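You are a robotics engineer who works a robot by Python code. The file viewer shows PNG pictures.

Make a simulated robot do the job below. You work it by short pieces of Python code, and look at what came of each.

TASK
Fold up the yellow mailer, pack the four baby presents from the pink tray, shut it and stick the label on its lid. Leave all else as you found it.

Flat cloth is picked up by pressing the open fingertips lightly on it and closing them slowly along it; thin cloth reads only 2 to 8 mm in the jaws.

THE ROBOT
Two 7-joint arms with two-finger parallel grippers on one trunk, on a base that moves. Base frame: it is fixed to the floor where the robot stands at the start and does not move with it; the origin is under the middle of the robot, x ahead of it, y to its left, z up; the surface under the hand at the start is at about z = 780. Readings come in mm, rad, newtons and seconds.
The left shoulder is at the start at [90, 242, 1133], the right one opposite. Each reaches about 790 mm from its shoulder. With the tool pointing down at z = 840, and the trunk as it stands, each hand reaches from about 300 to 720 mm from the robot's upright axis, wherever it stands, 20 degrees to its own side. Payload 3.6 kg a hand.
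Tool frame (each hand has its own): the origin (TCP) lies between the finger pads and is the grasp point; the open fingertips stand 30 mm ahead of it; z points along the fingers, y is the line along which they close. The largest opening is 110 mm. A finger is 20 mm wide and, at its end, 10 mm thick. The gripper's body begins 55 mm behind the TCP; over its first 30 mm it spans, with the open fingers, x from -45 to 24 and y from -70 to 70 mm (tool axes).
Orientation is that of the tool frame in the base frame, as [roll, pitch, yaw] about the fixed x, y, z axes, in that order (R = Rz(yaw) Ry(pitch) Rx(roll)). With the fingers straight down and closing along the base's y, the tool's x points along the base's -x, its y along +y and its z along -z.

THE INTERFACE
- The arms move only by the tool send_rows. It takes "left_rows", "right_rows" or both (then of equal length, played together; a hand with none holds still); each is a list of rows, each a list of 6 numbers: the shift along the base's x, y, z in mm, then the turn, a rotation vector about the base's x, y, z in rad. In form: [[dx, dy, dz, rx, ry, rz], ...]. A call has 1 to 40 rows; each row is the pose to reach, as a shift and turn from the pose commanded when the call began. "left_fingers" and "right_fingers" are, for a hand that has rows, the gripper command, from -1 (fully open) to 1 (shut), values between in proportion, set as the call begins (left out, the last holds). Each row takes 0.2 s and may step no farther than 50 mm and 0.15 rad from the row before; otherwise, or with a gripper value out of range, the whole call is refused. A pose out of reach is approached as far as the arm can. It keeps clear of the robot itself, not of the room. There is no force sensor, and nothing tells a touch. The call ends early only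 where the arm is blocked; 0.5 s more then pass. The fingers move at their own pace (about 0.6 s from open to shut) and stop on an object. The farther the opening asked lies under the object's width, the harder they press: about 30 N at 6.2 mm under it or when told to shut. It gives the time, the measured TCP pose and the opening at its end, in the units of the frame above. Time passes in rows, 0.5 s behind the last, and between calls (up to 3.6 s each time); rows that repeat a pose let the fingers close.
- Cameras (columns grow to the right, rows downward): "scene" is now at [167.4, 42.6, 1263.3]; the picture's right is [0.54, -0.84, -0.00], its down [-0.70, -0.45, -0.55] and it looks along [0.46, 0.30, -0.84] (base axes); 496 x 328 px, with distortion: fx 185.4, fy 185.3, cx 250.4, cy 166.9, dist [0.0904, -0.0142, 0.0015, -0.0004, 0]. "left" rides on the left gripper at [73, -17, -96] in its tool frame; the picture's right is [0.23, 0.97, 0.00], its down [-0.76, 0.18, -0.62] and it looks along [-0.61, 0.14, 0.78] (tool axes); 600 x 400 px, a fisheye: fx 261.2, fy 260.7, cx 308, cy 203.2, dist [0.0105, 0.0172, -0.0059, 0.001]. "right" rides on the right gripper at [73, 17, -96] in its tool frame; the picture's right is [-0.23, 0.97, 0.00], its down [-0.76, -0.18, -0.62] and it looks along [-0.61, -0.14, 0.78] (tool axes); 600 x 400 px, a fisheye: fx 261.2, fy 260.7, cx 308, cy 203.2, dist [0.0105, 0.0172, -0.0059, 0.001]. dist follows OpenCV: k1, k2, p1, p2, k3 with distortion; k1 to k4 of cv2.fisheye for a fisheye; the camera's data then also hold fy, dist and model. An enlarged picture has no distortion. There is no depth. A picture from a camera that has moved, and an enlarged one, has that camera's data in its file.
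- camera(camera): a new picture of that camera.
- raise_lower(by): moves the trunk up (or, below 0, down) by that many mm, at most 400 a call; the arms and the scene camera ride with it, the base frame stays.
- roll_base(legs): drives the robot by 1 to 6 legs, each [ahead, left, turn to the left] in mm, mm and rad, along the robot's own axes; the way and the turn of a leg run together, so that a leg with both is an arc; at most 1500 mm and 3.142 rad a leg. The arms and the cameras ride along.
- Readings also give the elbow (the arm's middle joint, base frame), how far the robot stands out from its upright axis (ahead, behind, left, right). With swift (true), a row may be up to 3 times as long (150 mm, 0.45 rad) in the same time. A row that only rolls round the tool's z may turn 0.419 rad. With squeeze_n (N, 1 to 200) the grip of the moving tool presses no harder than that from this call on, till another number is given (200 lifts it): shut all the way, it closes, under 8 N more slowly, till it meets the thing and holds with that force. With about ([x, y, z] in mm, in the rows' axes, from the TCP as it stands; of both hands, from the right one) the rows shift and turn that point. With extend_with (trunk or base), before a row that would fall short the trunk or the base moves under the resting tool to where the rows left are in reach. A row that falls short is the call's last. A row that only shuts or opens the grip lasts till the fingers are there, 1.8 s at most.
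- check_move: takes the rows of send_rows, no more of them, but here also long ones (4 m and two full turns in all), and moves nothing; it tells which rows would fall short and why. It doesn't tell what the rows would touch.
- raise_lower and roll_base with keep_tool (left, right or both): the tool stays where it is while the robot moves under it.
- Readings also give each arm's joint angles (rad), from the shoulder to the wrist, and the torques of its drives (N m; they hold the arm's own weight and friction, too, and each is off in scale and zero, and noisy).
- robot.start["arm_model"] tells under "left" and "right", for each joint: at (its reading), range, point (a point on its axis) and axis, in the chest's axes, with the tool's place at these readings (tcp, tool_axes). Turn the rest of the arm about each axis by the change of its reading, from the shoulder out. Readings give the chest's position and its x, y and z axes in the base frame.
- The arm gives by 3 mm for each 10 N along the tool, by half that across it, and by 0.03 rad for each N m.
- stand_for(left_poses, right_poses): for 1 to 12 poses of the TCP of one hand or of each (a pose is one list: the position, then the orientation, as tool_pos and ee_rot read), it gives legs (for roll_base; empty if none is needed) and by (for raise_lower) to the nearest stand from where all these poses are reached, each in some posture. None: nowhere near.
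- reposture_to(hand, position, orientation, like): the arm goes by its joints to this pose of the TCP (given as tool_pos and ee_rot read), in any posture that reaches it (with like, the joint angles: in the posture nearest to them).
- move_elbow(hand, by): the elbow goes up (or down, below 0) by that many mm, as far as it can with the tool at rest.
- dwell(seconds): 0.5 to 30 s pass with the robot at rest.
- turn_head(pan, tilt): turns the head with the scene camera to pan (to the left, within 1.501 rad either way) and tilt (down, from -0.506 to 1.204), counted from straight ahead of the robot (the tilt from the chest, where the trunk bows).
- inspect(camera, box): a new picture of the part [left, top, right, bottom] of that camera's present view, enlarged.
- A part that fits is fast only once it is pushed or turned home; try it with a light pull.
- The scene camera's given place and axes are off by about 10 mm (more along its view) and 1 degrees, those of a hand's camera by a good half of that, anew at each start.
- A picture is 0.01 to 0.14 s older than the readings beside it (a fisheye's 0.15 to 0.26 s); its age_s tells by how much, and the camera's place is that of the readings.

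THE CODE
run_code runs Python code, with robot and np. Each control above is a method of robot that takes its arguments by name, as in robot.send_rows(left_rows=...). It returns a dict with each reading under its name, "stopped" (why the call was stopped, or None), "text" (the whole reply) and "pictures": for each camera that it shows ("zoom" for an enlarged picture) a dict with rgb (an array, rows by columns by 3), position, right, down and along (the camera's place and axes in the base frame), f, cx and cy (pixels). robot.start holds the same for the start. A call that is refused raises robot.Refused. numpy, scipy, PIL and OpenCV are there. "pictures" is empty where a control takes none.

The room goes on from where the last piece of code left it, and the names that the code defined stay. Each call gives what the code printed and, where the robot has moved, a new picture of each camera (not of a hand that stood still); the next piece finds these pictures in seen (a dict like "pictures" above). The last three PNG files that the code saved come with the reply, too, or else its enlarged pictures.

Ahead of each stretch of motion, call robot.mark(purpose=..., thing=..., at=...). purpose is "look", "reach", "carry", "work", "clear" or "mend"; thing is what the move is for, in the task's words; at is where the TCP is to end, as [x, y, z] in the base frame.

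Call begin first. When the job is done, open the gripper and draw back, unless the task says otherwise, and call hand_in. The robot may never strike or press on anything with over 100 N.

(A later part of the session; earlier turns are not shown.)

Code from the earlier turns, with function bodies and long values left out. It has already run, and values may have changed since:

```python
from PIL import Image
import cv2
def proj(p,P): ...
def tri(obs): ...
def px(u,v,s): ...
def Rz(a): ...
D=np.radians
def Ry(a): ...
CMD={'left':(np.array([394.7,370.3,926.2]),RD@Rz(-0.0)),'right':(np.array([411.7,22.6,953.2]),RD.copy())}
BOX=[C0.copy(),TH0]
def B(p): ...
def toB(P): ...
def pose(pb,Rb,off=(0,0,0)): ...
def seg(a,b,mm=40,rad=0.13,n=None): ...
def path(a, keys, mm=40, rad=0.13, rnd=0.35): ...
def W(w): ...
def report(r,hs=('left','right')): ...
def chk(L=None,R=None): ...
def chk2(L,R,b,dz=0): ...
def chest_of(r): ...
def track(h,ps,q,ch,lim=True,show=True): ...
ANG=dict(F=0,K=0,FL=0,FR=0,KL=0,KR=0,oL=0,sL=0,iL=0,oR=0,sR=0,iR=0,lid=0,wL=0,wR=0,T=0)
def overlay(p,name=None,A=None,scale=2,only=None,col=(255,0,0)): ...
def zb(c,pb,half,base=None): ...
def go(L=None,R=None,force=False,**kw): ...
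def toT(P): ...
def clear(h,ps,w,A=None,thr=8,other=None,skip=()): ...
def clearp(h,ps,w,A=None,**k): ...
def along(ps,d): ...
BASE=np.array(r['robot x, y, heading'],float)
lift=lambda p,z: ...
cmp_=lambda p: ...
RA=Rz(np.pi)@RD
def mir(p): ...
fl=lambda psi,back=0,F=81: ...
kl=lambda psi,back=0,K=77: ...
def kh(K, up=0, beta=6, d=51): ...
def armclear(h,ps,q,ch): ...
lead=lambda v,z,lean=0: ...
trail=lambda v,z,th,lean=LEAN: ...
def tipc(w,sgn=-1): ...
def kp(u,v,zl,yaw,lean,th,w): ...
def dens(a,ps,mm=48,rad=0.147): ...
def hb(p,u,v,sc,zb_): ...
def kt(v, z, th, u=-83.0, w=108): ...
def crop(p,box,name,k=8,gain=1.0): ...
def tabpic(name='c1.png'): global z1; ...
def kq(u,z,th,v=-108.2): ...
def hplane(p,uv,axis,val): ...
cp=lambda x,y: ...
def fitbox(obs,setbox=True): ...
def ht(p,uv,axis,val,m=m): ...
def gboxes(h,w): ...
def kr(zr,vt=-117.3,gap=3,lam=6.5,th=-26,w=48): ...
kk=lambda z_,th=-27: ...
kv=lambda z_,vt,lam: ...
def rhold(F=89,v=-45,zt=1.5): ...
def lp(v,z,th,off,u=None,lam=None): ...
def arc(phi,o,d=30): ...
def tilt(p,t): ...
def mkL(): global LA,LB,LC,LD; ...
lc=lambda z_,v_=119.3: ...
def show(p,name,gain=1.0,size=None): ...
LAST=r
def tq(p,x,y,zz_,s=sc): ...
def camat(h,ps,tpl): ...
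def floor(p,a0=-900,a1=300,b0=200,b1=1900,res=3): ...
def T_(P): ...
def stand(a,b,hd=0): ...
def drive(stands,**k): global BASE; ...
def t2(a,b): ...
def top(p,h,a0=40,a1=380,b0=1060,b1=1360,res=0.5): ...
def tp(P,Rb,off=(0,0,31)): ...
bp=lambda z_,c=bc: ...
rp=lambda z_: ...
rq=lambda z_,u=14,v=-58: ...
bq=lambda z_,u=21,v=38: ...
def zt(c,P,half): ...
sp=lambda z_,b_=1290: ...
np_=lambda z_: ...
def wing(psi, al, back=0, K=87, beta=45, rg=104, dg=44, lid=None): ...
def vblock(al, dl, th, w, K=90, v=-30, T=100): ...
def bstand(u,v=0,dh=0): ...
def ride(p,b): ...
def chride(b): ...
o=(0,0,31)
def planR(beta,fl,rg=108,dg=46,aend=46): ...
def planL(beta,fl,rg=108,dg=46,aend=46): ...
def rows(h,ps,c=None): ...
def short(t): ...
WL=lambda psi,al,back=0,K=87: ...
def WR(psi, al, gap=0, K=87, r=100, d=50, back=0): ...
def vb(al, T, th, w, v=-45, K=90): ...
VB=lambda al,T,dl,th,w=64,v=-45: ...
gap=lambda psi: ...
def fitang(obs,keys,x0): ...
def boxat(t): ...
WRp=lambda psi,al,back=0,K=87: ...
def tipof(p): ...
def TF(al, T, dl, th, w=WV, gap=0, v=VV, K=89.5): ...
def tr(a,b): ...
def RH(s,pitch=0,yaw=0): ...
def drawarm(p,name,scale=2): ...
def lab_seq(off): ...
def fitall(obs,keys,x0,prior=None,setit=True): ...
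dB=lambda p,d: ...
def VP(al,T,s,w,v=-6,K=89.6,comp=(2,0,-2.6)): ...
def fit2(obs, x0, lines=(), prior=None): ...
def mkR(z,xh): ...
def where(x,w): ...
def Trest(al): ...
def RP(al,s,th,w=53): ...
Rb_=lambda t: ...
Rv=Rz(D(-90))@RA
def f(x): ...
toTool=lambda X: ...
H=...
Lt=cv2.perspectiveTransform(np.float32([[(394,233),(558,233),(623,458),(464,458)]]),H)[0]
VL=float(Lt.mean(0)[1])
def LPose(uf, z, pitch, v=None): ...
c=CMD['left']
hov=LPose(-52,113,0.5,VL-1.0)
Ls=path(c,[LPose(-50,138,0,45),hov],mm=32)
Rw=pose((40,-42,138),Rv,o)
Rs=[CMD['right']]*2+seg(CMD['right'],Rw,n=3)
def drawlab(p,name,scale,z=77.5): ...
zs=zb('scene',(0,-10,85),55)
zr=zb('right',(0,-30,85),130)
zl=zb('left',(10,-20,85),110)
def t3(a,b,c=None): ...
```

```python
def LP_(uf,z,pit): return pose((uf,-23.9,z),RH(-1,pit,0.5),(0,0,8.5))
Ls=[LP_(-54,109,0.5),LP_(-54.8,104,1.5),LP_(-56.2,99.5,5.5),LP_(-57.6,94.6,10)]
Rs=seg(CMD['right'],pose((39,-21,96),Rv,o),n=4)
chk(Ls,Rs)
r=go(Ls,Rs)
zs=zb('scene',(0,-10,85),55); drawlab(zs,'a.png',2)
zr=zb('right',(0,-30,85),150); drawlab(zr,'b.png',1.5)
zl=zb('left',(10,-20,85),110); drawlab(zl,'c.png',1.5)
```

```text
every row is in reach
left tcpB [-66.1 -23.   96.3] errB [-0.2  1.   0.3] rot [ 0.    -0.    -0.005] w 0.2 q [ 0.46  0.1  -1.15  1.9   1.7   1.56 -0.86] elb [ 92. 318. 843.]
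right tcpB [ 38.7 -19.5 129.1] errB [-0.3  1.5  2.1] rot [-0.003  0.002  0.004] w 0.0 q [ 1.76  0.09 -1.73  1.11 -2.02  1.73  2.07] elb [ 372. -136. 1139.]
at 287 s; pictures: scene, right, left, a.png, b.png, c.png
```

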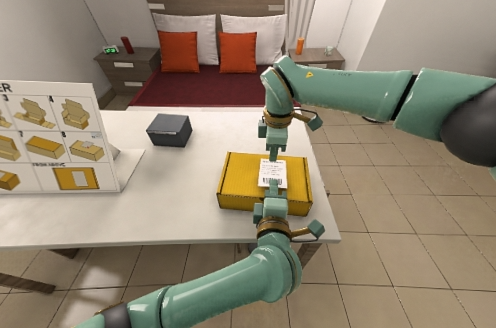

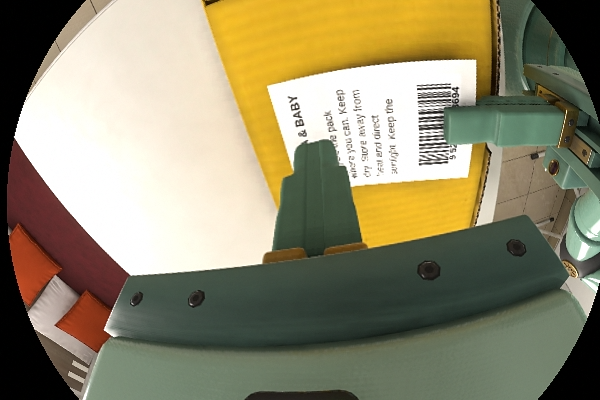

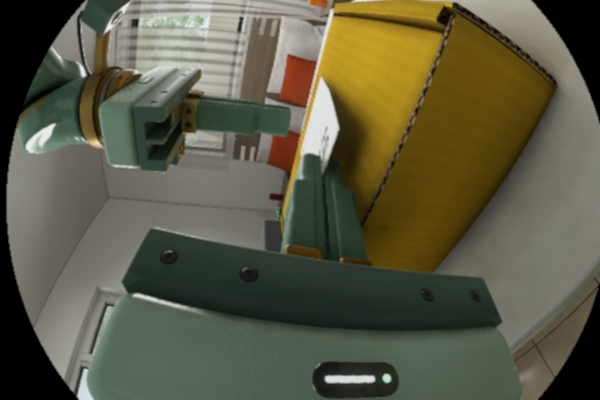

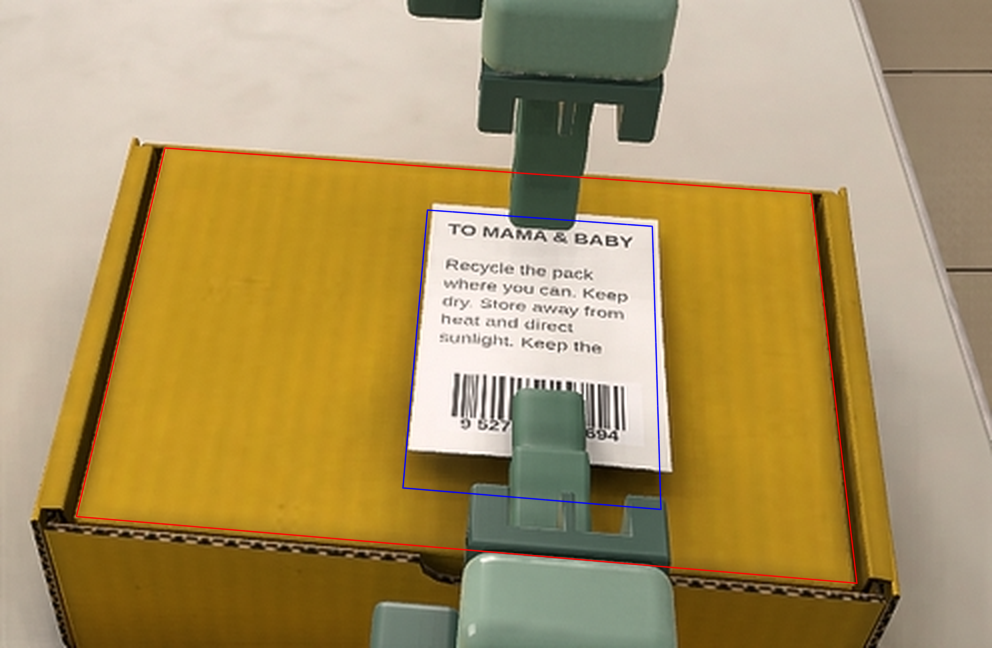

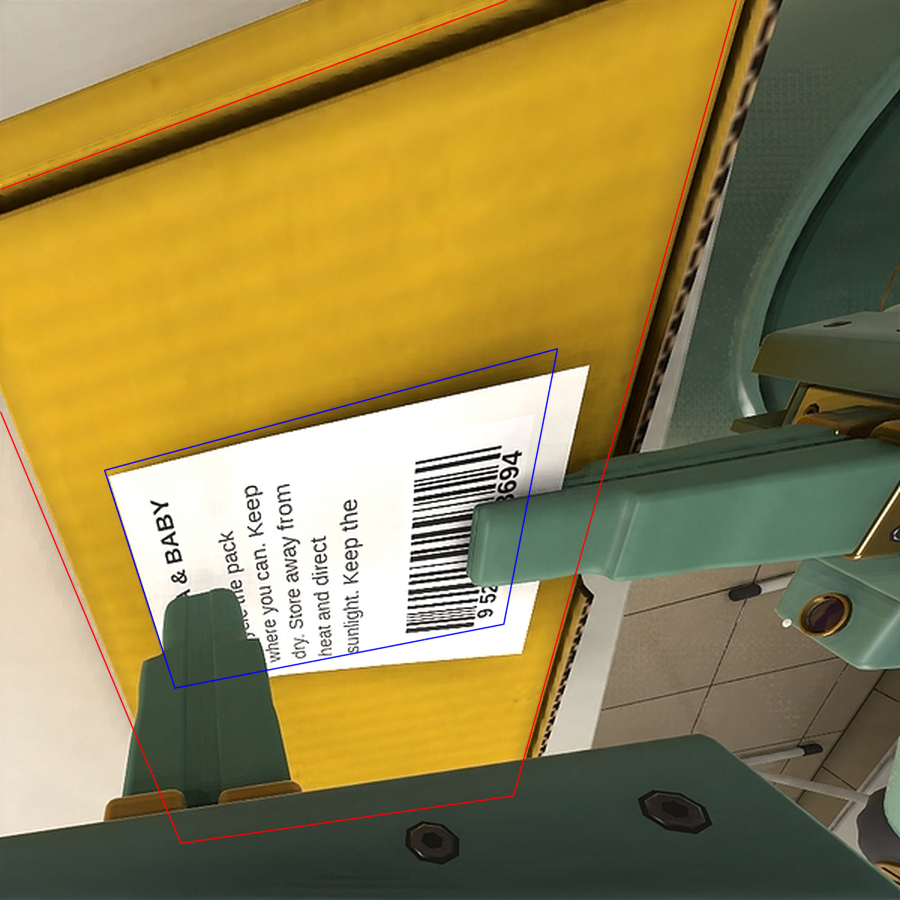

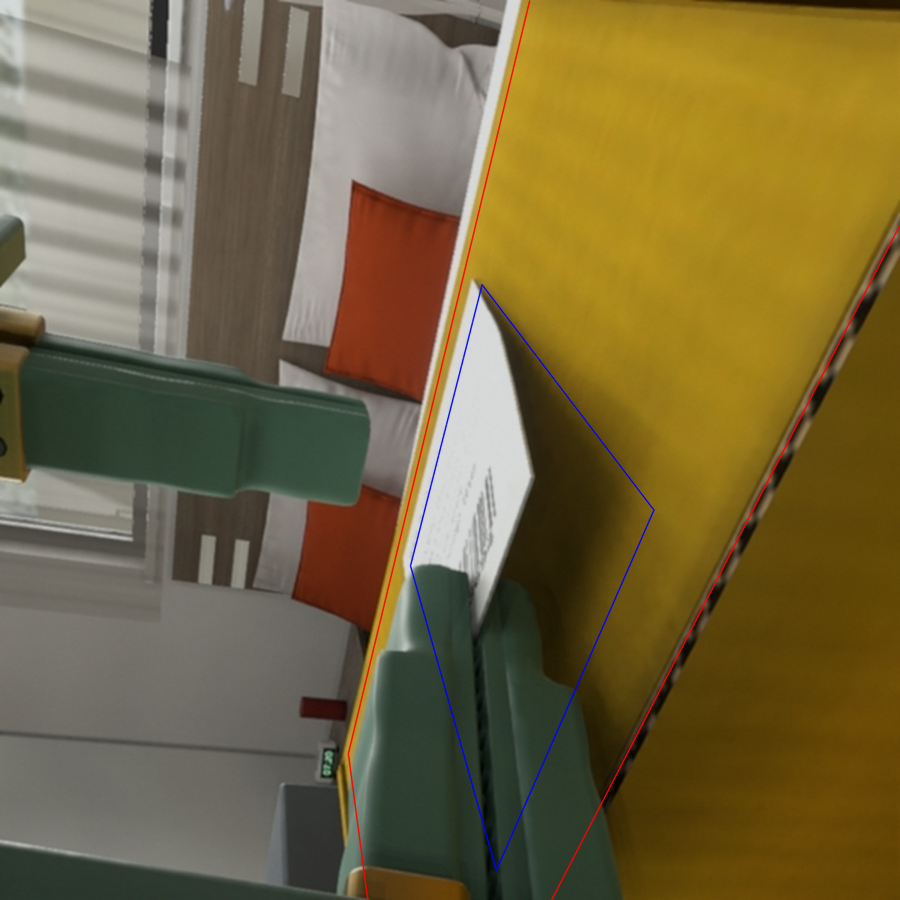

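```python
P1=pose((39,-22,74.3),Rv,o)
robot.mark(purpose='work',thing='label',at=[float(a) for a in P1[0]])
tq0=np.array(LAST['right_joint torques'])
r=go(None,[pose((39,-22,82),Rv,o),P1]); report(r,['left']); print((np.array(LAST['right_joint torques'])-tq0).round(2))
zs=zb('scene',(0,-10,85),55); drawlab(zs,'a.png',2)
zl=zb('left',(10,-20,85),80); show(zl,'c.png',size=(900,900))
```

```text
right tcpB [ 36.3 -20.7 109.2] errB [-2.7  1.3  3.9] rot [-0.001  0.001 -0.001] w 0.0 q [ 1.73  0.09 -1.74  1.1  -2.04  1.69  2.08] elb [ 373. -140. 1130.]
left tcpB [-65.8 -22.8  96.2] errB [0.2 1.2 0.2] rot [ 0.    -0.002 -0.005] w 0.2 q [ 0.46  0.1  -1.15  1.89  1.7   1.56 -0.86] elb [ 92. 318. 843.]
[-2.76  0.24 -1.48 -0.29 -0.05 -0.24 -0.07]
at 288 s; pictures: scene, right, a.png, c.png
```

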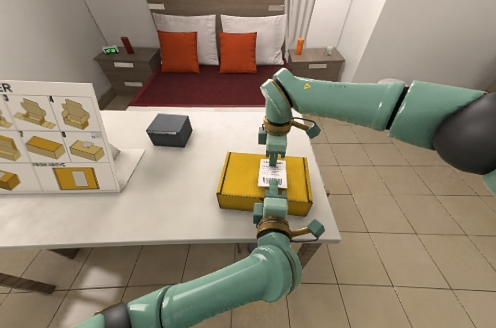

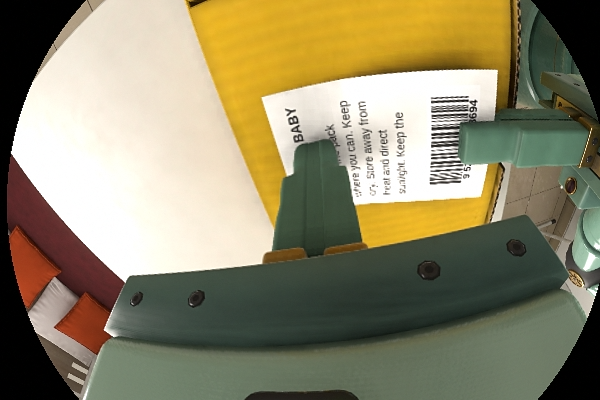

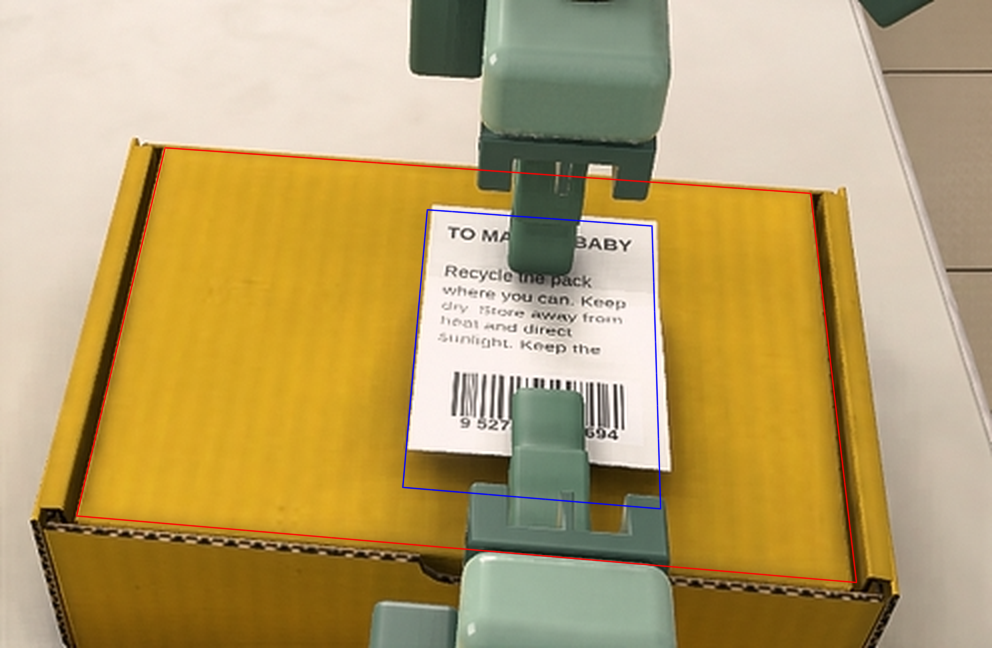

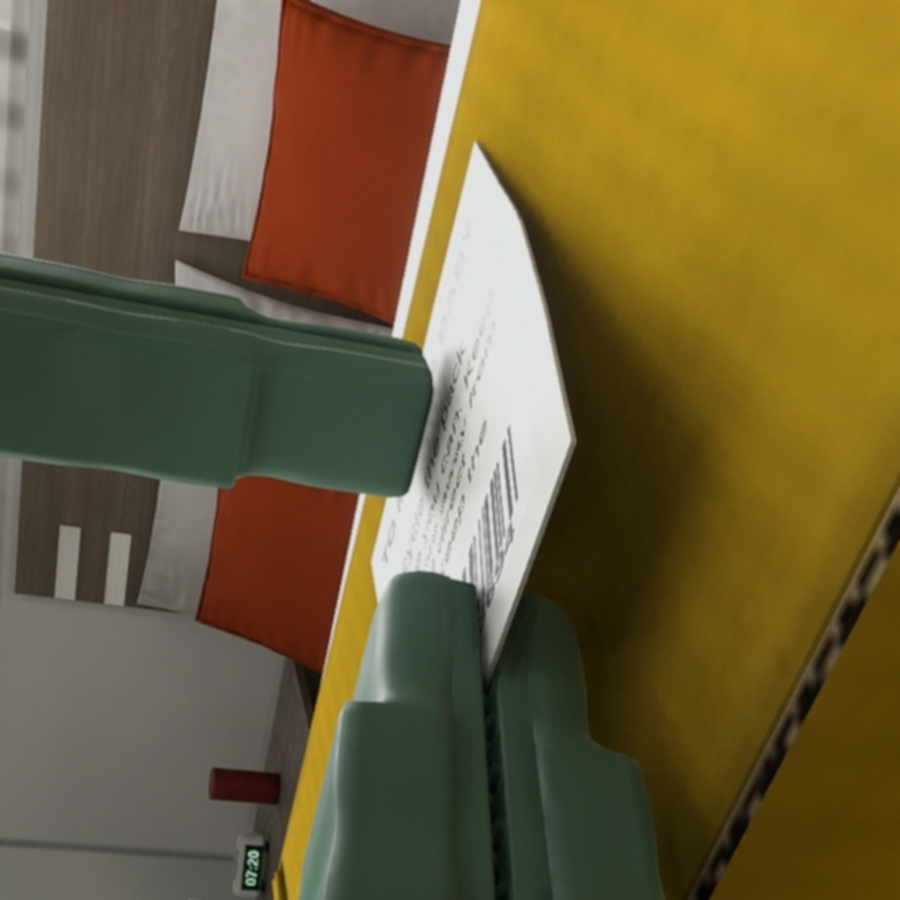

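```python
c=CMD['left']
k0=lift(c,1.2); k1=lift(along(c,-14),1.5); k2=lift(along(c,-28),3)
rest=pose((-100,235,185),RH(-1,25),o)
LP=[k0,k1,k2]+path(k2,[pose((-66,25,128),RH(-1,14),o),rest],mm=42)
for i,q in enumerate(LP):
    cl=clear('left',q,6,thr=10)
    if cl: print(i,tipof(q).round(1),cl)
Wp=[pose((u_,-22,z_),Rv,o) for u_,z_ in((39,73.1),(26,72.8),(13,72.4),(0,72.0))]
Rs=[CMD['right']]*3+[Wp[0]]*2+Wp[1:]
print(len(LP),len(Rs)); chk(LP,Rs); track('left',LP,LAST['left_joint angles'],chest_of(LAST))
```

```text
0 [-35.4 -23.7  91.9] [('F', 'fin+', 3.8), ('lid', 'fin+', -0.7), ('T', 'fin+', 1.8)]
1 [-49.2 -23.8  94.6] [('F', 'fin+', 4.1), ('lid', 'fin+', 1.7), ('T', 'fin+', 2.1)]
2 [-63.  -23.9  98.6] [('F', 'fin+', 9.1), ('lid', 'tip+', 7.0), ('T', 'tip+', 8.6)]
10 8
left hand would fall short: row 7, 8, 9, 10 (row 7: joint 4 at its end (1 is at the shoulder); short by 8.0 mm and 0.0 rad; the last pose is in reach with the trunk moved by 100.0 mm; with extend_with the robot looks for a place from which the rows are in reach)
0 [ 0.46  0.1  -1.15  1.89  1.7   1.56 -0.86] err 0.0 elbow [ 90. 314. 844.] wrist [226.  68. 912.]
1 [ 0.43  0.1  -1.16  1.93  1.66  1.59 -0.89] err 0.0 elbow [ 81. 313. 841.] wrist [213.  66. 915.]
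2 [ 0.4   0.1  -1.17  1.96  1.63  1.61 -0.92] err 0.0 elbow [ 71. 311. 839.] wrist [199.  64. 919.]
3 [ 0.38  0.17 -1.11  2.13  1.72  1.65 -1.06] err 0.0 elbow [ 66. 333. 839.] wrist [195.  98. 949.]
4 [ 0.37  0.25 -1.04  2.28  1.81  1.7  -1.17] err 0.0 elbow [ 59. 358. 842.] wrist [188. 134. 973.]
5 [ 0.35  0.34 -0.97  2.41  1.89  1.75 -1.23] err 0.0 elbow [ 51. 388. 848.] wrist [180. 172. 990.]
6 [ 0.52  0.55 -1.06  2.49  1.95  1.94 -1.16] err 0.03 elbow [ 83. 450. 883.] wrist [ 177.  204. 1002.]
7 [ 1.72  0.62 -2.2   2.49  2.21  2.32 -0.37] err 0.119 elbow [ 239.  493. 1115.] wrist [ 189.  231. 1002.]
8 [ 2.05  0.57 -2.55  2.49  2.46  2.04  0.08] err 0.194 elbow [ 240.  486. 1197.] wrist [ 201.  272. 1007.]
9 [ 2.11  0.94 -2.55  2.49  2.56  1.62  0.05] err 0.245 elbow [ 157.  563. 1188.] wrist [ 209.  331. 1022.]
at 288 s; pictures: scene
```

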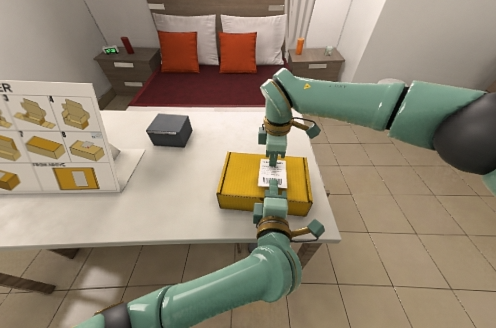

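```python
rest=pose((-10,285,165),RH(-1,8),o)
LP=[k0,k1,k2]+path(k2,[pose((-60,30,122),RH(-1,9),o),rest],mm=44)
for i,(q,q2) in enumerate(zip(LP,Rs+[Rs[-1]]*5)):
    cl=clear('left',q,6,thr=10,other=(q2,0))
    if cl: print(i,tipof(q).round(1),cl)
n=len(LP); Rs=[CMD['right']]*(n-5)+[Wp[0]]*2+Wp[1:]
robot.mark(purpose='work',thing='label',at=[float(a) for a in Wp[-1][0]])
r=go(LP,Rs,lw=5.5); print((np.array(LAST['right_joint torques'])-tq0).round(2))
zs=zb('scene',(0,-10,85),55); drawlab(zs,'a.png',2)
zr=zb('right',(-10,-30,80),150); show(zr,'b.png',size=(900,900))
```

```text
0 [-35.4 -23.7  91.9] [('F', 'fin+', 3.8), ('lid', 'fin+', -0.7), ('T', 'fin+', 1.8)]
1 [-49.2 -23.8  94.6] [('F', 'fin+', 4.1), ('lid', 'fin+', 1.7), ('T', 'fin+', 2.1)]
2 [-63.  -23.9  98.6] [('F', 'fin+', 9.1), ('lid', 'tip+', 7.0), ('T', 'tip+', 8.6)]
left tcpB [-41.1 284.4 169.9] errB [-0.5 -0.6  0.6] rot [0.002 0.001 0.001] w 6.0 q [ 0.41  1.17 -0.75  2.37  2.33  1.17 -0.35] elb [   9.  583. 1008.]
right tcpB [ -0.3 -20.1 108. ] errB [-0.3  1.9  5. ] rot [ 0.    -0.009  0.003] w 0.0 q [ 1.73  0.17 -1.73  1.35 -2.08  1.68  2.25] elb [ 374. -165. 1131.]
[-5.5  -1.04 -2.84  0.79  0.73  0.61 -0.09]
at 291 s; pictures: scene, right, left, a.png, b.png
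```

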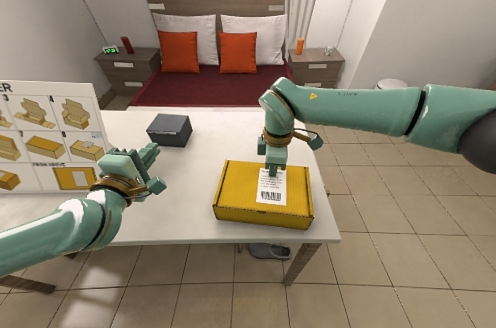

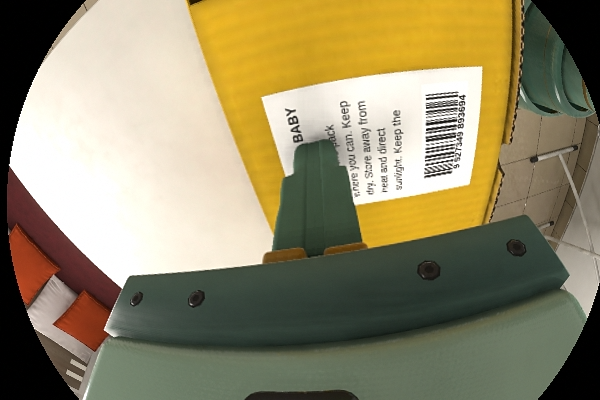

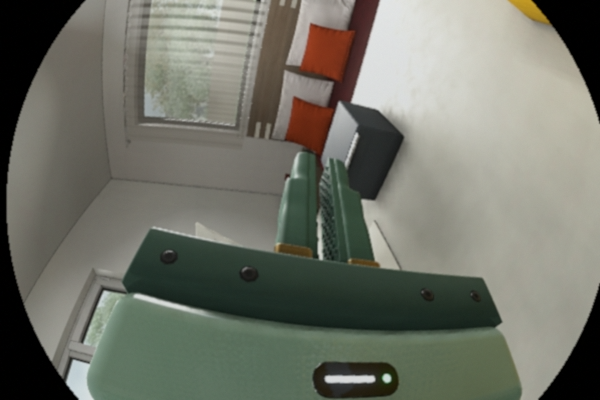

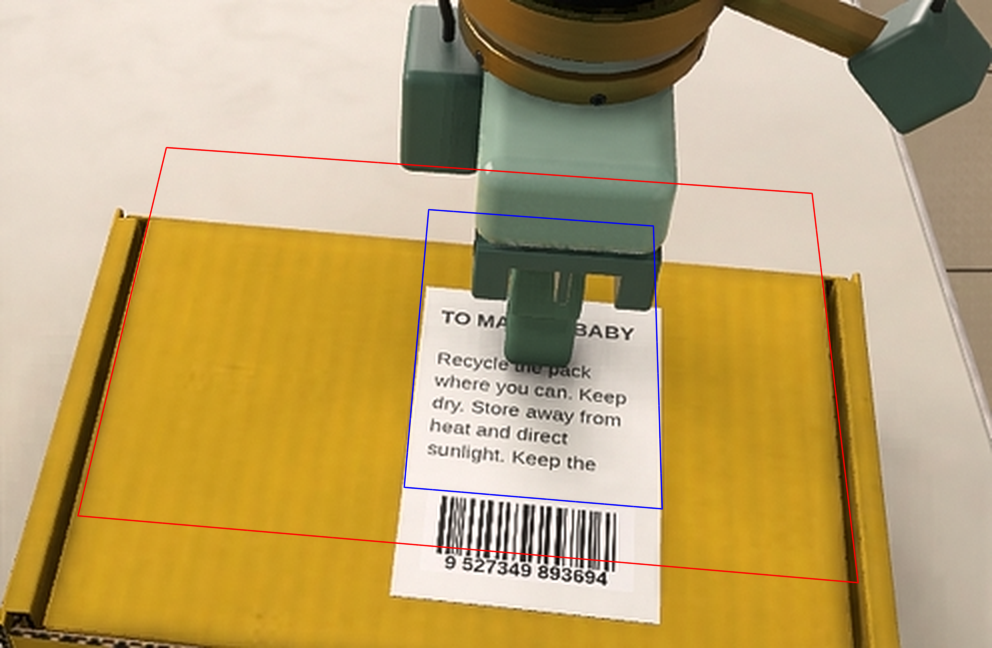

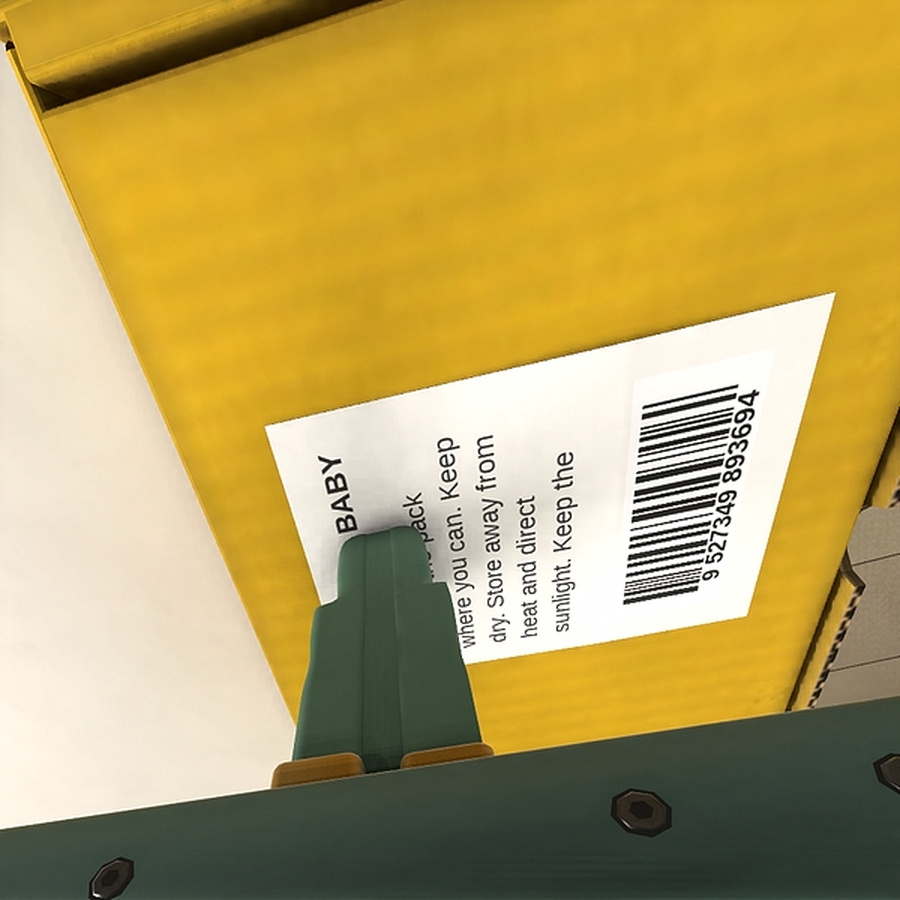

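```python
P=lambda u_,z_,v_=-22:pose((u_,v_,z_),Rv,o)
robot.mark(purpose='mend',thing='mailer, back from the table edge',at=[float(a) for a in P(39,73.1)[0]])
r=go(None,[P(13,72.4),P(26,72.8),P(39,73.1)],quiet=True)
robot.mark(purpose='work',thing='label',at=[float(a) for a in P(1,72.2)[0]])
r=go(None,[P(39,84),P(22,90),P(3,86),P(1,78),P(1,72.2)]); print((np.array(LAST['right_joint torques'])-tq0).round(2))
zs=zb('scene',(0,-10,85),55); drawlab(zs,'a.png',2)
```

```text
right tcpB [  1.4 -21.  106.8] errB [0.4 1.  3.6] rot [-0.003 -0.002  0.001] w 0.0 q [ 1.73  0.16 -1.73  1.32 -2.08  1.68  2.24] elb [ 375. -162. 1126.]
[-3.24 -1.3  -1.19  0.22  0.24  0.03 -0.03]
at 293 s; pictures: scene, a.png
```

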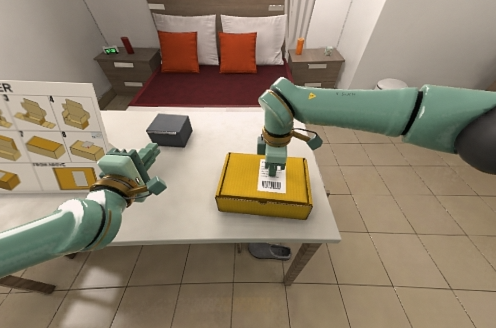

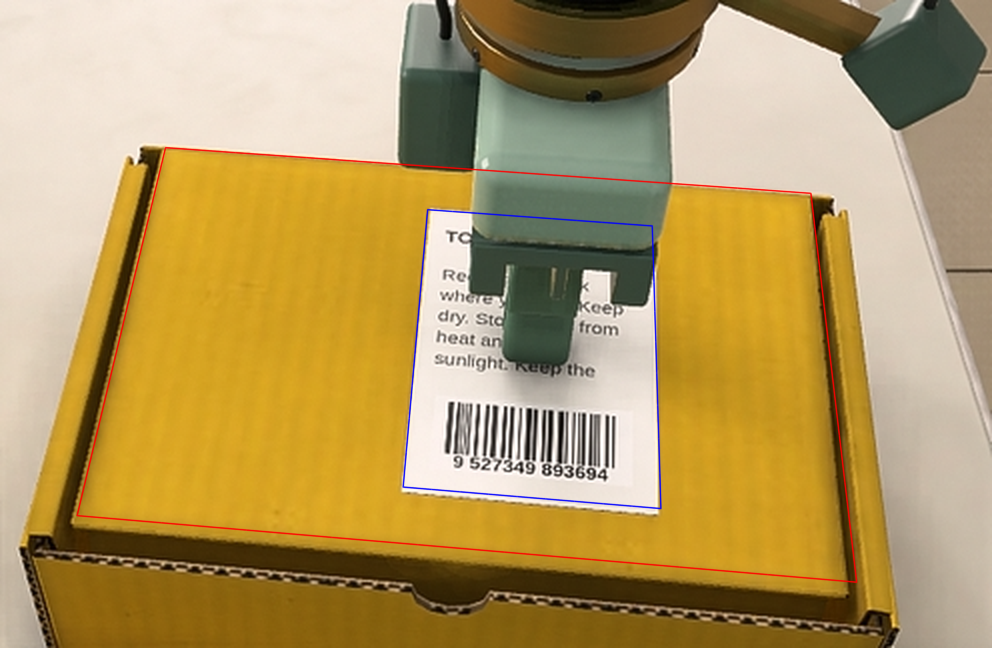

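```python
robot.mark(purpose='mend',thing='mailer lid',at=[float(a) for a in P(-12,72)[0]])
r=go(None,[P(-5.5,72.2),P(-12,72.2)]); print((np.array(LAST['right_joint torques'])-tq0).round(2))
zs=zb('scene',(-10,0,70),66); show(zs,'a.png',size=(992,648))
zr=zb('right',(0,-90,80),170); show(zr,'b.png',size=(900,900))
```

```text
right tcpB [-11.7 -19.6 106.9] errB [0.3 2.4 3.7] rot [ 0.001 -0.007 -0.002] w 0.0 q [ 1.73  0.18 -1.73  1.4  -2.09  1.68  2.29] elb [ 373. -168. 1126.]
[-4.51 -1.27 -1.86  1.17  0.89  0.63 -0.05]
at 294 s; pictures: scene, right, a.png, b.png
```

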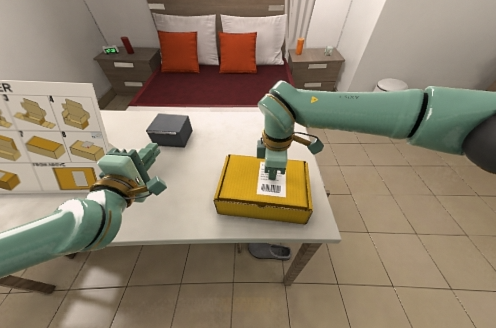

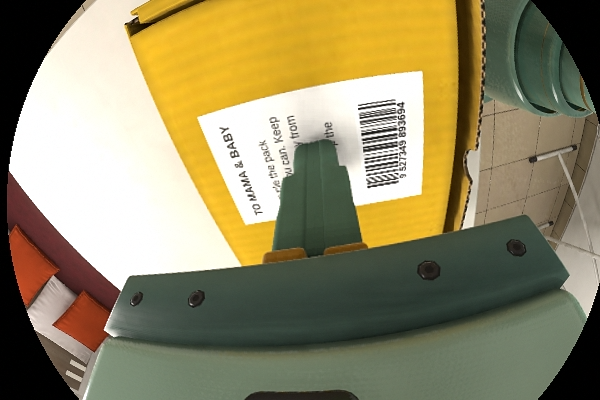

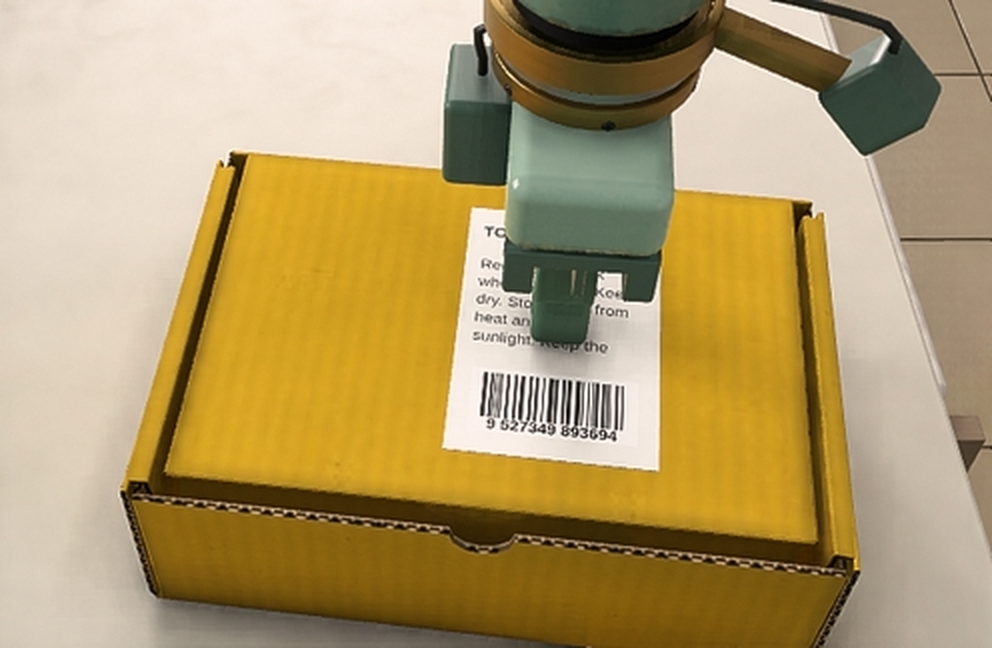

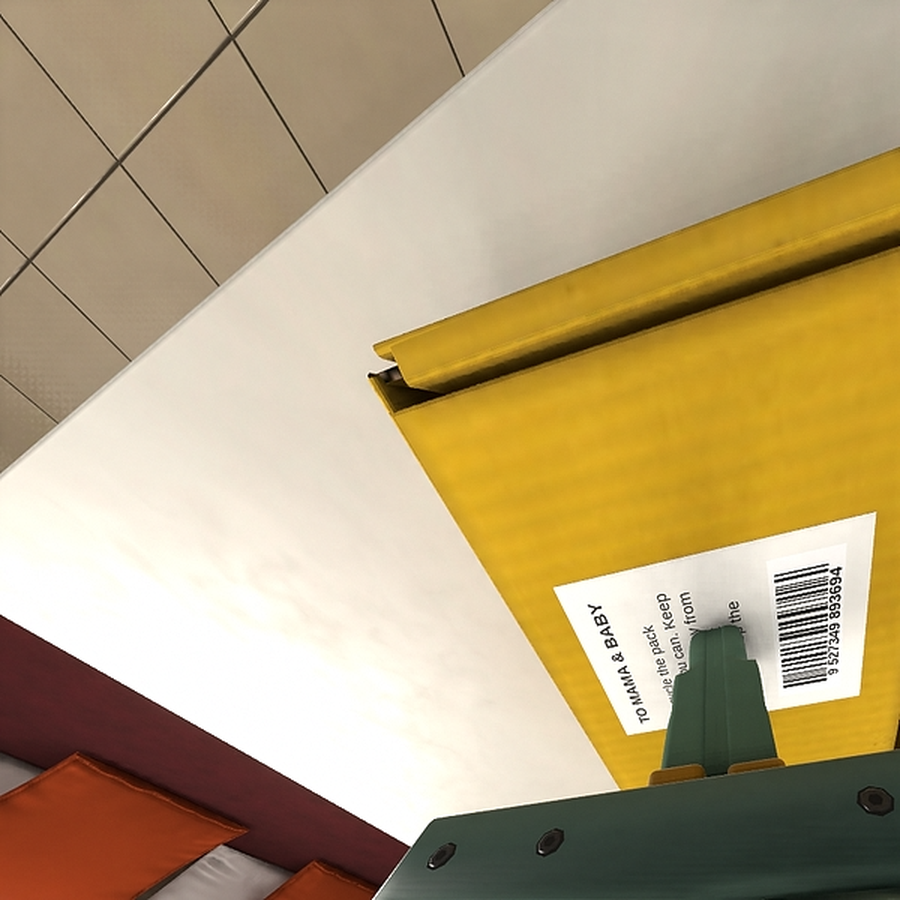

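```python
obs=[(zs,861,571,2,None,(-80,-124.5,79)),(zs,121,492,2,None,(-80,124.5,79)),(zs,153,596,2,None,(-80,124,-1)),(zs,218,161,2,None,(80,124,79)),(zs,822,213,2,None,(80,-124,79)),
(zs,243,154,2,'lid',(158,113)),(zs,797,201,2,'lid',(158,-113)),(zs,166,473,2,'lid',(312.5,113)),(zs,817,540,2,'lid',(312.5,-113)),(zr,374,347,1.5,None,(80,-124.5,79)),(zr,396,412,1.5,'lid',(158,-113))]
BOXa=[BOX[0].copy(),BOX[1]]
fitall(obs,('K','lid'),(84,97)); print('alpha',180-ANG['K']-ANG['lid'],'corners T',[toT(B((a,b_,0)))[:2].round() for a in(-80,80) for b_ in(124,-124)])
ANG['T']=84; print(tipof(CMD['right']).round(1),tipof(CMD['left']).round(1))
RL=RH(-1,48,-22); RR=Rz(D(-90))@Ry(D(14))@RA
for u in np.arange(-100,-70,0.5):
    qL=pose((u,15,42),RL,o); cl=[k for k in clear('left',qL,6,thr=0.8) if k[0]=='F']
    if cl: break
uL=u; print(uL,clear('left',qL,6,thr=25))
for u in np.arange(110,80,-0.5):
    qR=pose((u,5,66),RR,o); cl=[k for k in clear('right',qR,0,thr=0.8) if k[0] in('K','lid')]
    if cl: break
uR=u; print(uR,clear('right',qR,0,thr=25,other=(qL,6)))
LP=path(CMD['left'],[pose((-75,120,135),RH(-1,35,-15),o),pose((uL-16,25,85),RL,o),dB(qL,(-6,0,0))],mm=44)+[qL]
RP_=path(CMD['right'],[dB(CMD['right'],(2,0,22)),pose((uR+8,3,100),RR,o),dB(qR,(6,0,0))],mm=25)+[qR]
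print(len(LP),len(RP_)); clearp('left',LP[:-2],6,thr=10); clearp('right',RP_[:-2],0,thr=6)
chk(LP+[dB(qL,(10,0,0))],RP_)
```

```text
shift [-21.9   2.4  -1.3] {'K': 85.3, 'lid': 95.6} res [0.4 1.  1.7 0.6 0.6 1.2 2.3 2.  1.4 3.6 3.6]
alpha -0.8607376158134628 corners T [array([ 65., 328.]), array([35., 82.]), array([223., 309.]), array([194.,  63.])]
[ 10.5 -24.2  72.2] [  5.4 282.8 165. ]
-93.5 [('F', 'tip-', 0.5), ('lid', 'fin-', 21.2), ('T', 'tip-', 8.8)]
97.0 [('K', 'tip+', 0.5), ('lid', 'tip+', 0.5)]
9 7
left hand would fall short: row 2, 3, 4, 5, 6, 7 (row 2: joint 4 at its end (1 is at the shoulder); short by 7.0 mm and 0.017 rad; another posture of the arm reaches the last pose; with extend_with the robot looks for a place from which the rows are in reach)
at 294 s; pictures: scene
```

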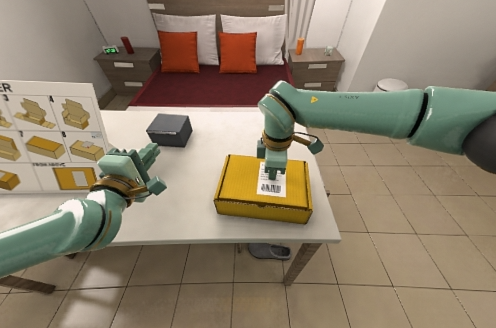

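```python
RL=RH(-1,36,-8)
for u in np.arange(-100,-70,0.5):
    qL=pose((u,12,42),RL,o); cl=[k for k in clear('left',qL,6,thr=0.8) if k[0]=='F']
    if cl: break
uL=u; print(uL,clear('left',qL,6,thr=25))
LP=path(CMD['left'],[pose((-35,150,122),RH(-1,13,-3),o),pose((uL-10,50,100),RH(-1,27,-6),o),pose((uL-12,16,55),RL,o),dB(qL,(-5,0,0))],mm=42)
RP_=path(CMD['right'],[dB(CMD['right'],(2,0,24)),pose((uR+8,3,100),RR,o),dB(qR,(6,0,0))],mm=25)
print(len(LP),len(RP_)); clearp('left',LP[:-1],6,thr=12); clearp('right',RP_[:-1],0,thr=6)
chk(LP+[qL,dB(qL,(10,0,0))],RP_+[RP_[-1]]*(len(LP)-len(RP_))+[qR,qR])
for q in LP: print(tipof(q).round(),end=' ')
track('left',LP,LAST['left_joint angles'],chest_of(LAST))
```

```text
-90.0 [('F', 'tip-', 0.5), ('lid', 'tip-', 24.6), ('T', 'tip-', 9.2)]
8 6
left hand would fall short: row 7 (row 7: the arm would meet the robot's body; short by 31.0 mm and 0.087 rad; another posture of the arm reaches the last pose; with extend_with the robot looks for a place from which the rows are in reach)
[ -6. 245. 153.] [-18. 207. 140.] [-30. 169. 128.] [-47. 133. 118.] [-69.  98. 110.] [-91.  63. 103.] [-101.   32.   77.] [-95.  12.  42.] 0 [ 0.41  1.06 -0.81  2.39  2.28  1.25 -0.48] err 0.0 elbow [ 18. 566. 981.] wrist [205. 345. 971.]
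1 [ 0.41  0.94 -0.87  2.41  2.22  1.33 -0.6 ] err 0.0 elbow [ 27. 544. 950.] wrist [198. 311. 964.]
2 [ 0.41  0.82 -0.93  2.41  2.16  1.41 -0.72] err 0.0 elbow [ 35. 518. 922.] wrist [190. 276. 958.]
3 [ 0.4   0.7  -0.99  2.43  2.11  1.52 -0.86] err 0.0 elbow [ 41. 489. 898.] wrist [180. 243. 960.]
4 [ 0.4   0.58 -1.04  2.45  2.06  1.66 -1.03] err 0.0 elbow [ 46. 456. 877.] wrist [167. 210. 969.]
5 [ 0.38  0.45 -1.09  2.45  1.99  1.81 -1.19] err 0.0 elbow [ 49. 418. 858.] wrist [155. 177. 978.]
6 [ 0.38  0.35 -1.12  2.38  2.01  1.9  -1.27] err 0.0 elbow [ 55. 388. 848.] wrist [161. 150. 974.]
7 [ 0.4   0.3  -1.13  2.26  2.09  1.85 -1.23] err 0.0 elbow [ 62. 376. 846.] wrist [178. 133. 954.]
at 294 s; pictures: scene
```

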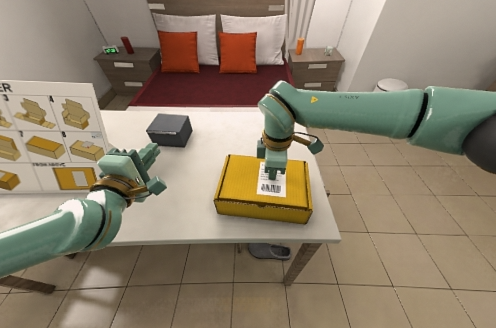

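```python
best=[]
for pit,yw,vL in((36,-8,40),(45,-8,20),(45,-15,35),(55,-10,25),(55,0,25),(30,-15,45),(40,-20,45)):
    RL=RH(-1,pit,yw)
    for u in np.arange(-105,-70,0.5):
        qL=pose((u,vL,42),RL,o); cl=[k for k in clear('left',qL,6,thr=0.8) if k[0]=='F']
        if cl: break
    uL=u
    LP=path(CMD['left'],[pose((-20,150,125),RH(-1,pit*0.55,yw*0.3),o),pose((uL+8,vL+8,108),RH(-1,pit*0.95,yw*0.8),o),pose((uL-9,vL,84),RL,o),dB(qL,(-5,0,0))],mm=36)
    t=short(chk2(LP+[qL,dB(qL,(10,0,0))],None,BASE)); mc=min([9e9]+[k[2] for q in LP[:-1] for k in clear('left',q,6,thr=20)])
    print(pit,yw,vL,uL,len(LP),'min clear',mc,t); best.append((LP,qL,t))
```

```text
36 -8 40 -90.0 9 min clear 12.9 OK
45 -8 20 -91.5 10 min clear 11.0 OK
45 -15 35 -92.0 9 min clear 12.1 OK
55 -10 25 -92.0 10 min clear 8.5 OK
55 0 25 -91.0 10 min clear 9.1 OK
30 -15 45 -89.0 9 min clear 11.5 OK
40 -20 45 -92.0 9 min clear 11.9 OK
at 294 s; pictures: scene
```

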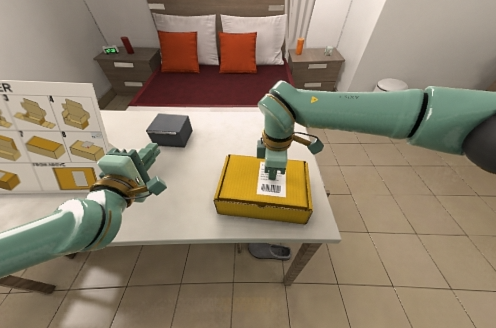

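```python
LP,qL,_=best[1]; qR=pose((uR,10,66),RR,o)
RP_=path(CMD['right'],[dB(CMD['right'],(2,0,24)),pose((uR+8,8,100),RR,o),dB(qR,(5,0,0))],mm=25)
Ls=LP+[qL,dB(qL,(4,0,0)),dB(qL,(8,0,0))]; Rs=RP_+[RP_[-1]]*(len(LP)-len(RP_))+[qR,dB(qR,(-2,0,0)),dB(qR,(-4,0,0))]
robot.mark(purpose='mend',thing='back wall of the mailer',at=[float(a) for a in Rs[-1][0]])
r=go(Ls,Rs)
zs=zb('scene',(0,0,70),66); show(zs,'a.png',size=(992,648))
zr=zb('right',(40,-90,80),170); show(zr,'b.png',size=(900,900))
```

```text
left tcpB [-106.2   24.    61. ] errB [-1.   0.9 -2.9] rot [-0.002  0.005 -0.001] w 5.7 q [ 0.65  0.36 -1.2   2.26  2.31  2.1  -1.22] elb [130. 400. 877.]
right tcpB [93.3  3.2 98. ] errB [0.3 0.7 2. ] rot [-0.007 -0.002 -0.004] w 0.0 q [ 1.62  0.07 -1.59  0.92 -1.96  1.52  1.99] elb [ 366. -130. 1099.]
at 297 s; pictures: scene, right, left, a.png, b.png
```

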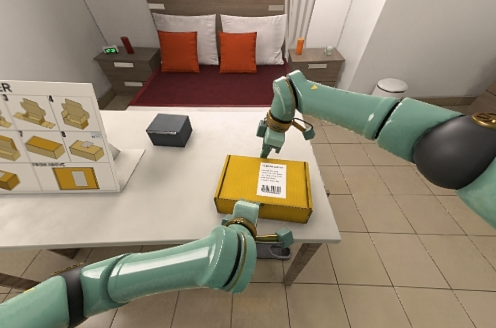

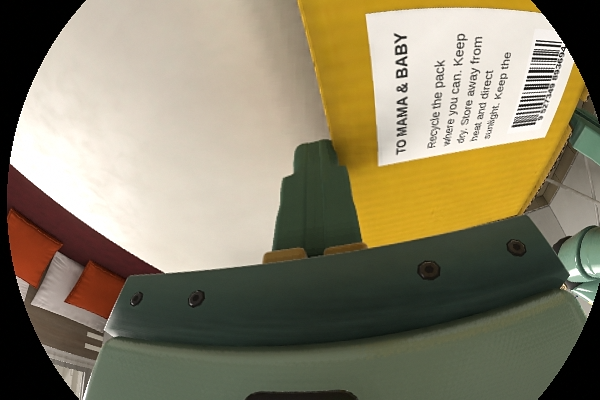

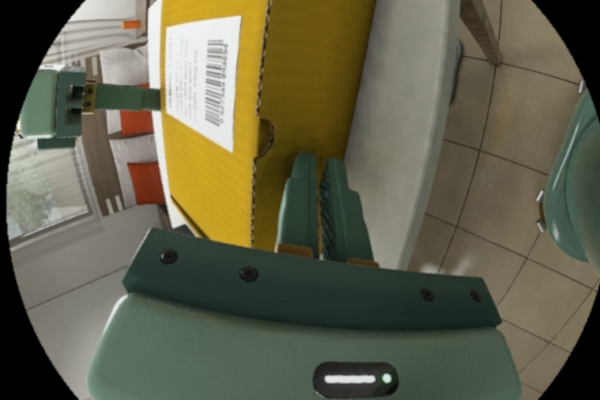

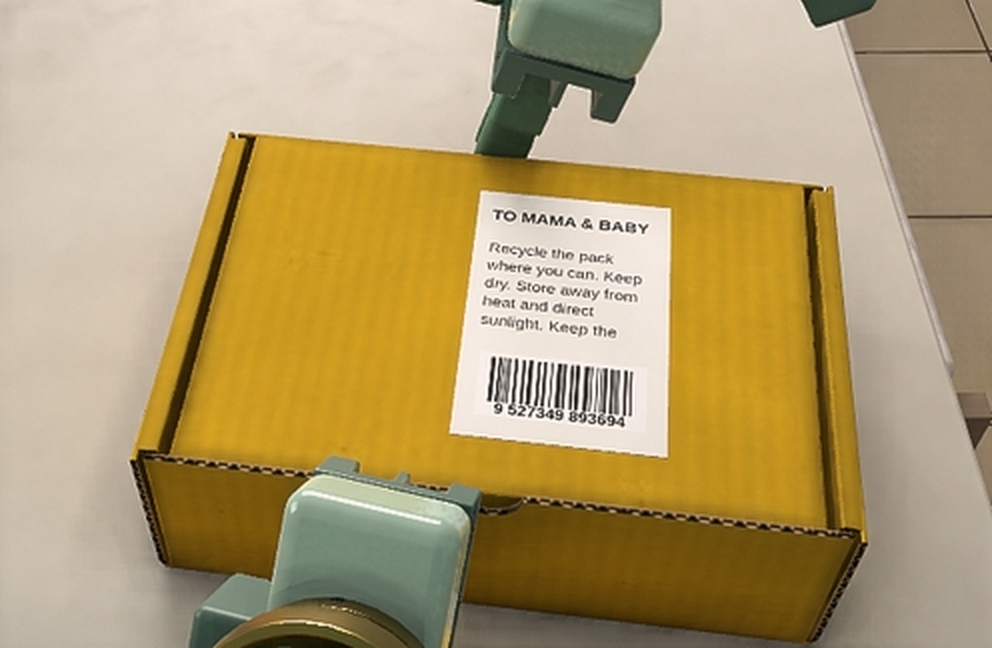

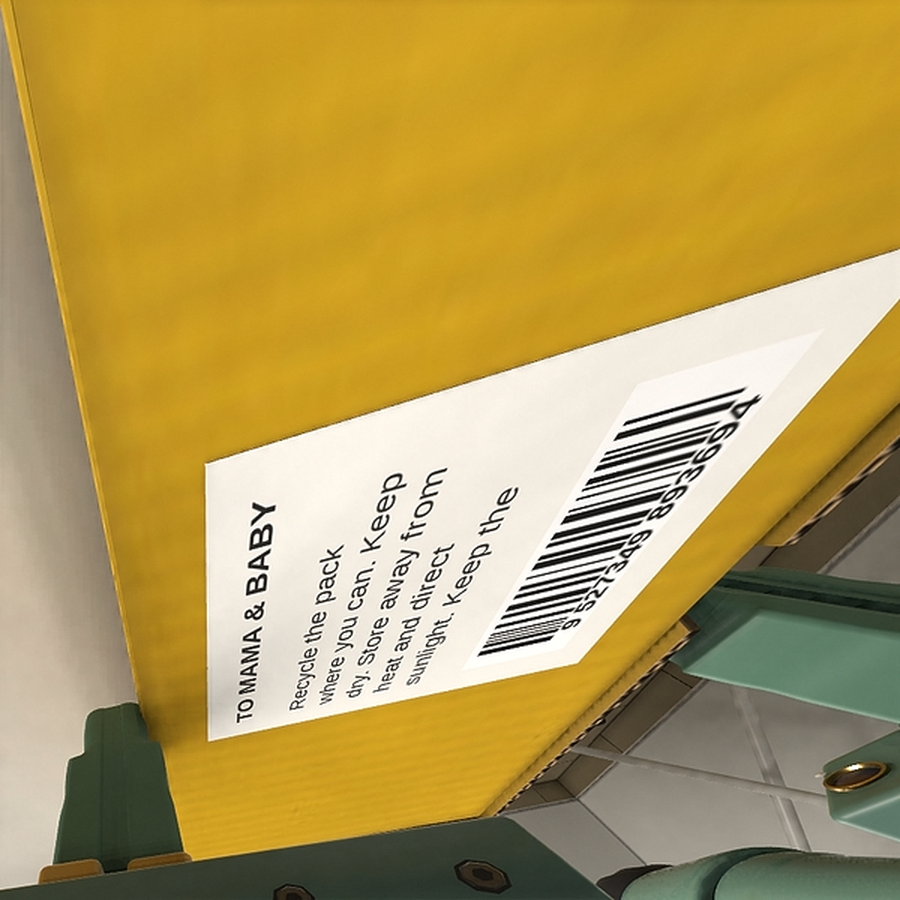

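```python
obs=[(zs,867,544,2,None,(-80,-124.5,79)),(zs,130,459,2,None,(-80,124.5,79)),(zs,164,565,2,None,(-80,124,-1)),(zs,814,642,2,None,(-80,-124,-1)),(zs,231,132,2,None,(80,124,79)),(zs,832,187,2,None,(80,-124,79)),
(zs,255,136,2,'lid',(158,113)),(zs,803,185,2,'lid',(158,-113))]
fitall(obs,('K','lid'),(88,94),{'lid':(94,0.5)},setit=False)
z=zb('scene',(80,112,78),16); show(z,'a.png',gain=1.1)
z=zb('scene',(80,-112,78),16); show(z,'b.png',gain=1.1)
z=zb('left',(-60,-60,70),110); show(z,'c.png',gain=1.2)
```

```text
shift [ 3.9 -1.3 -0.3] {'K': 89.6, 'lid': 94.0} res [1.3 0.6 1.1 1.2 0.9 0.4 0.4 0.5]
at 297 s; pictures: a.png, b.png, c.png
```

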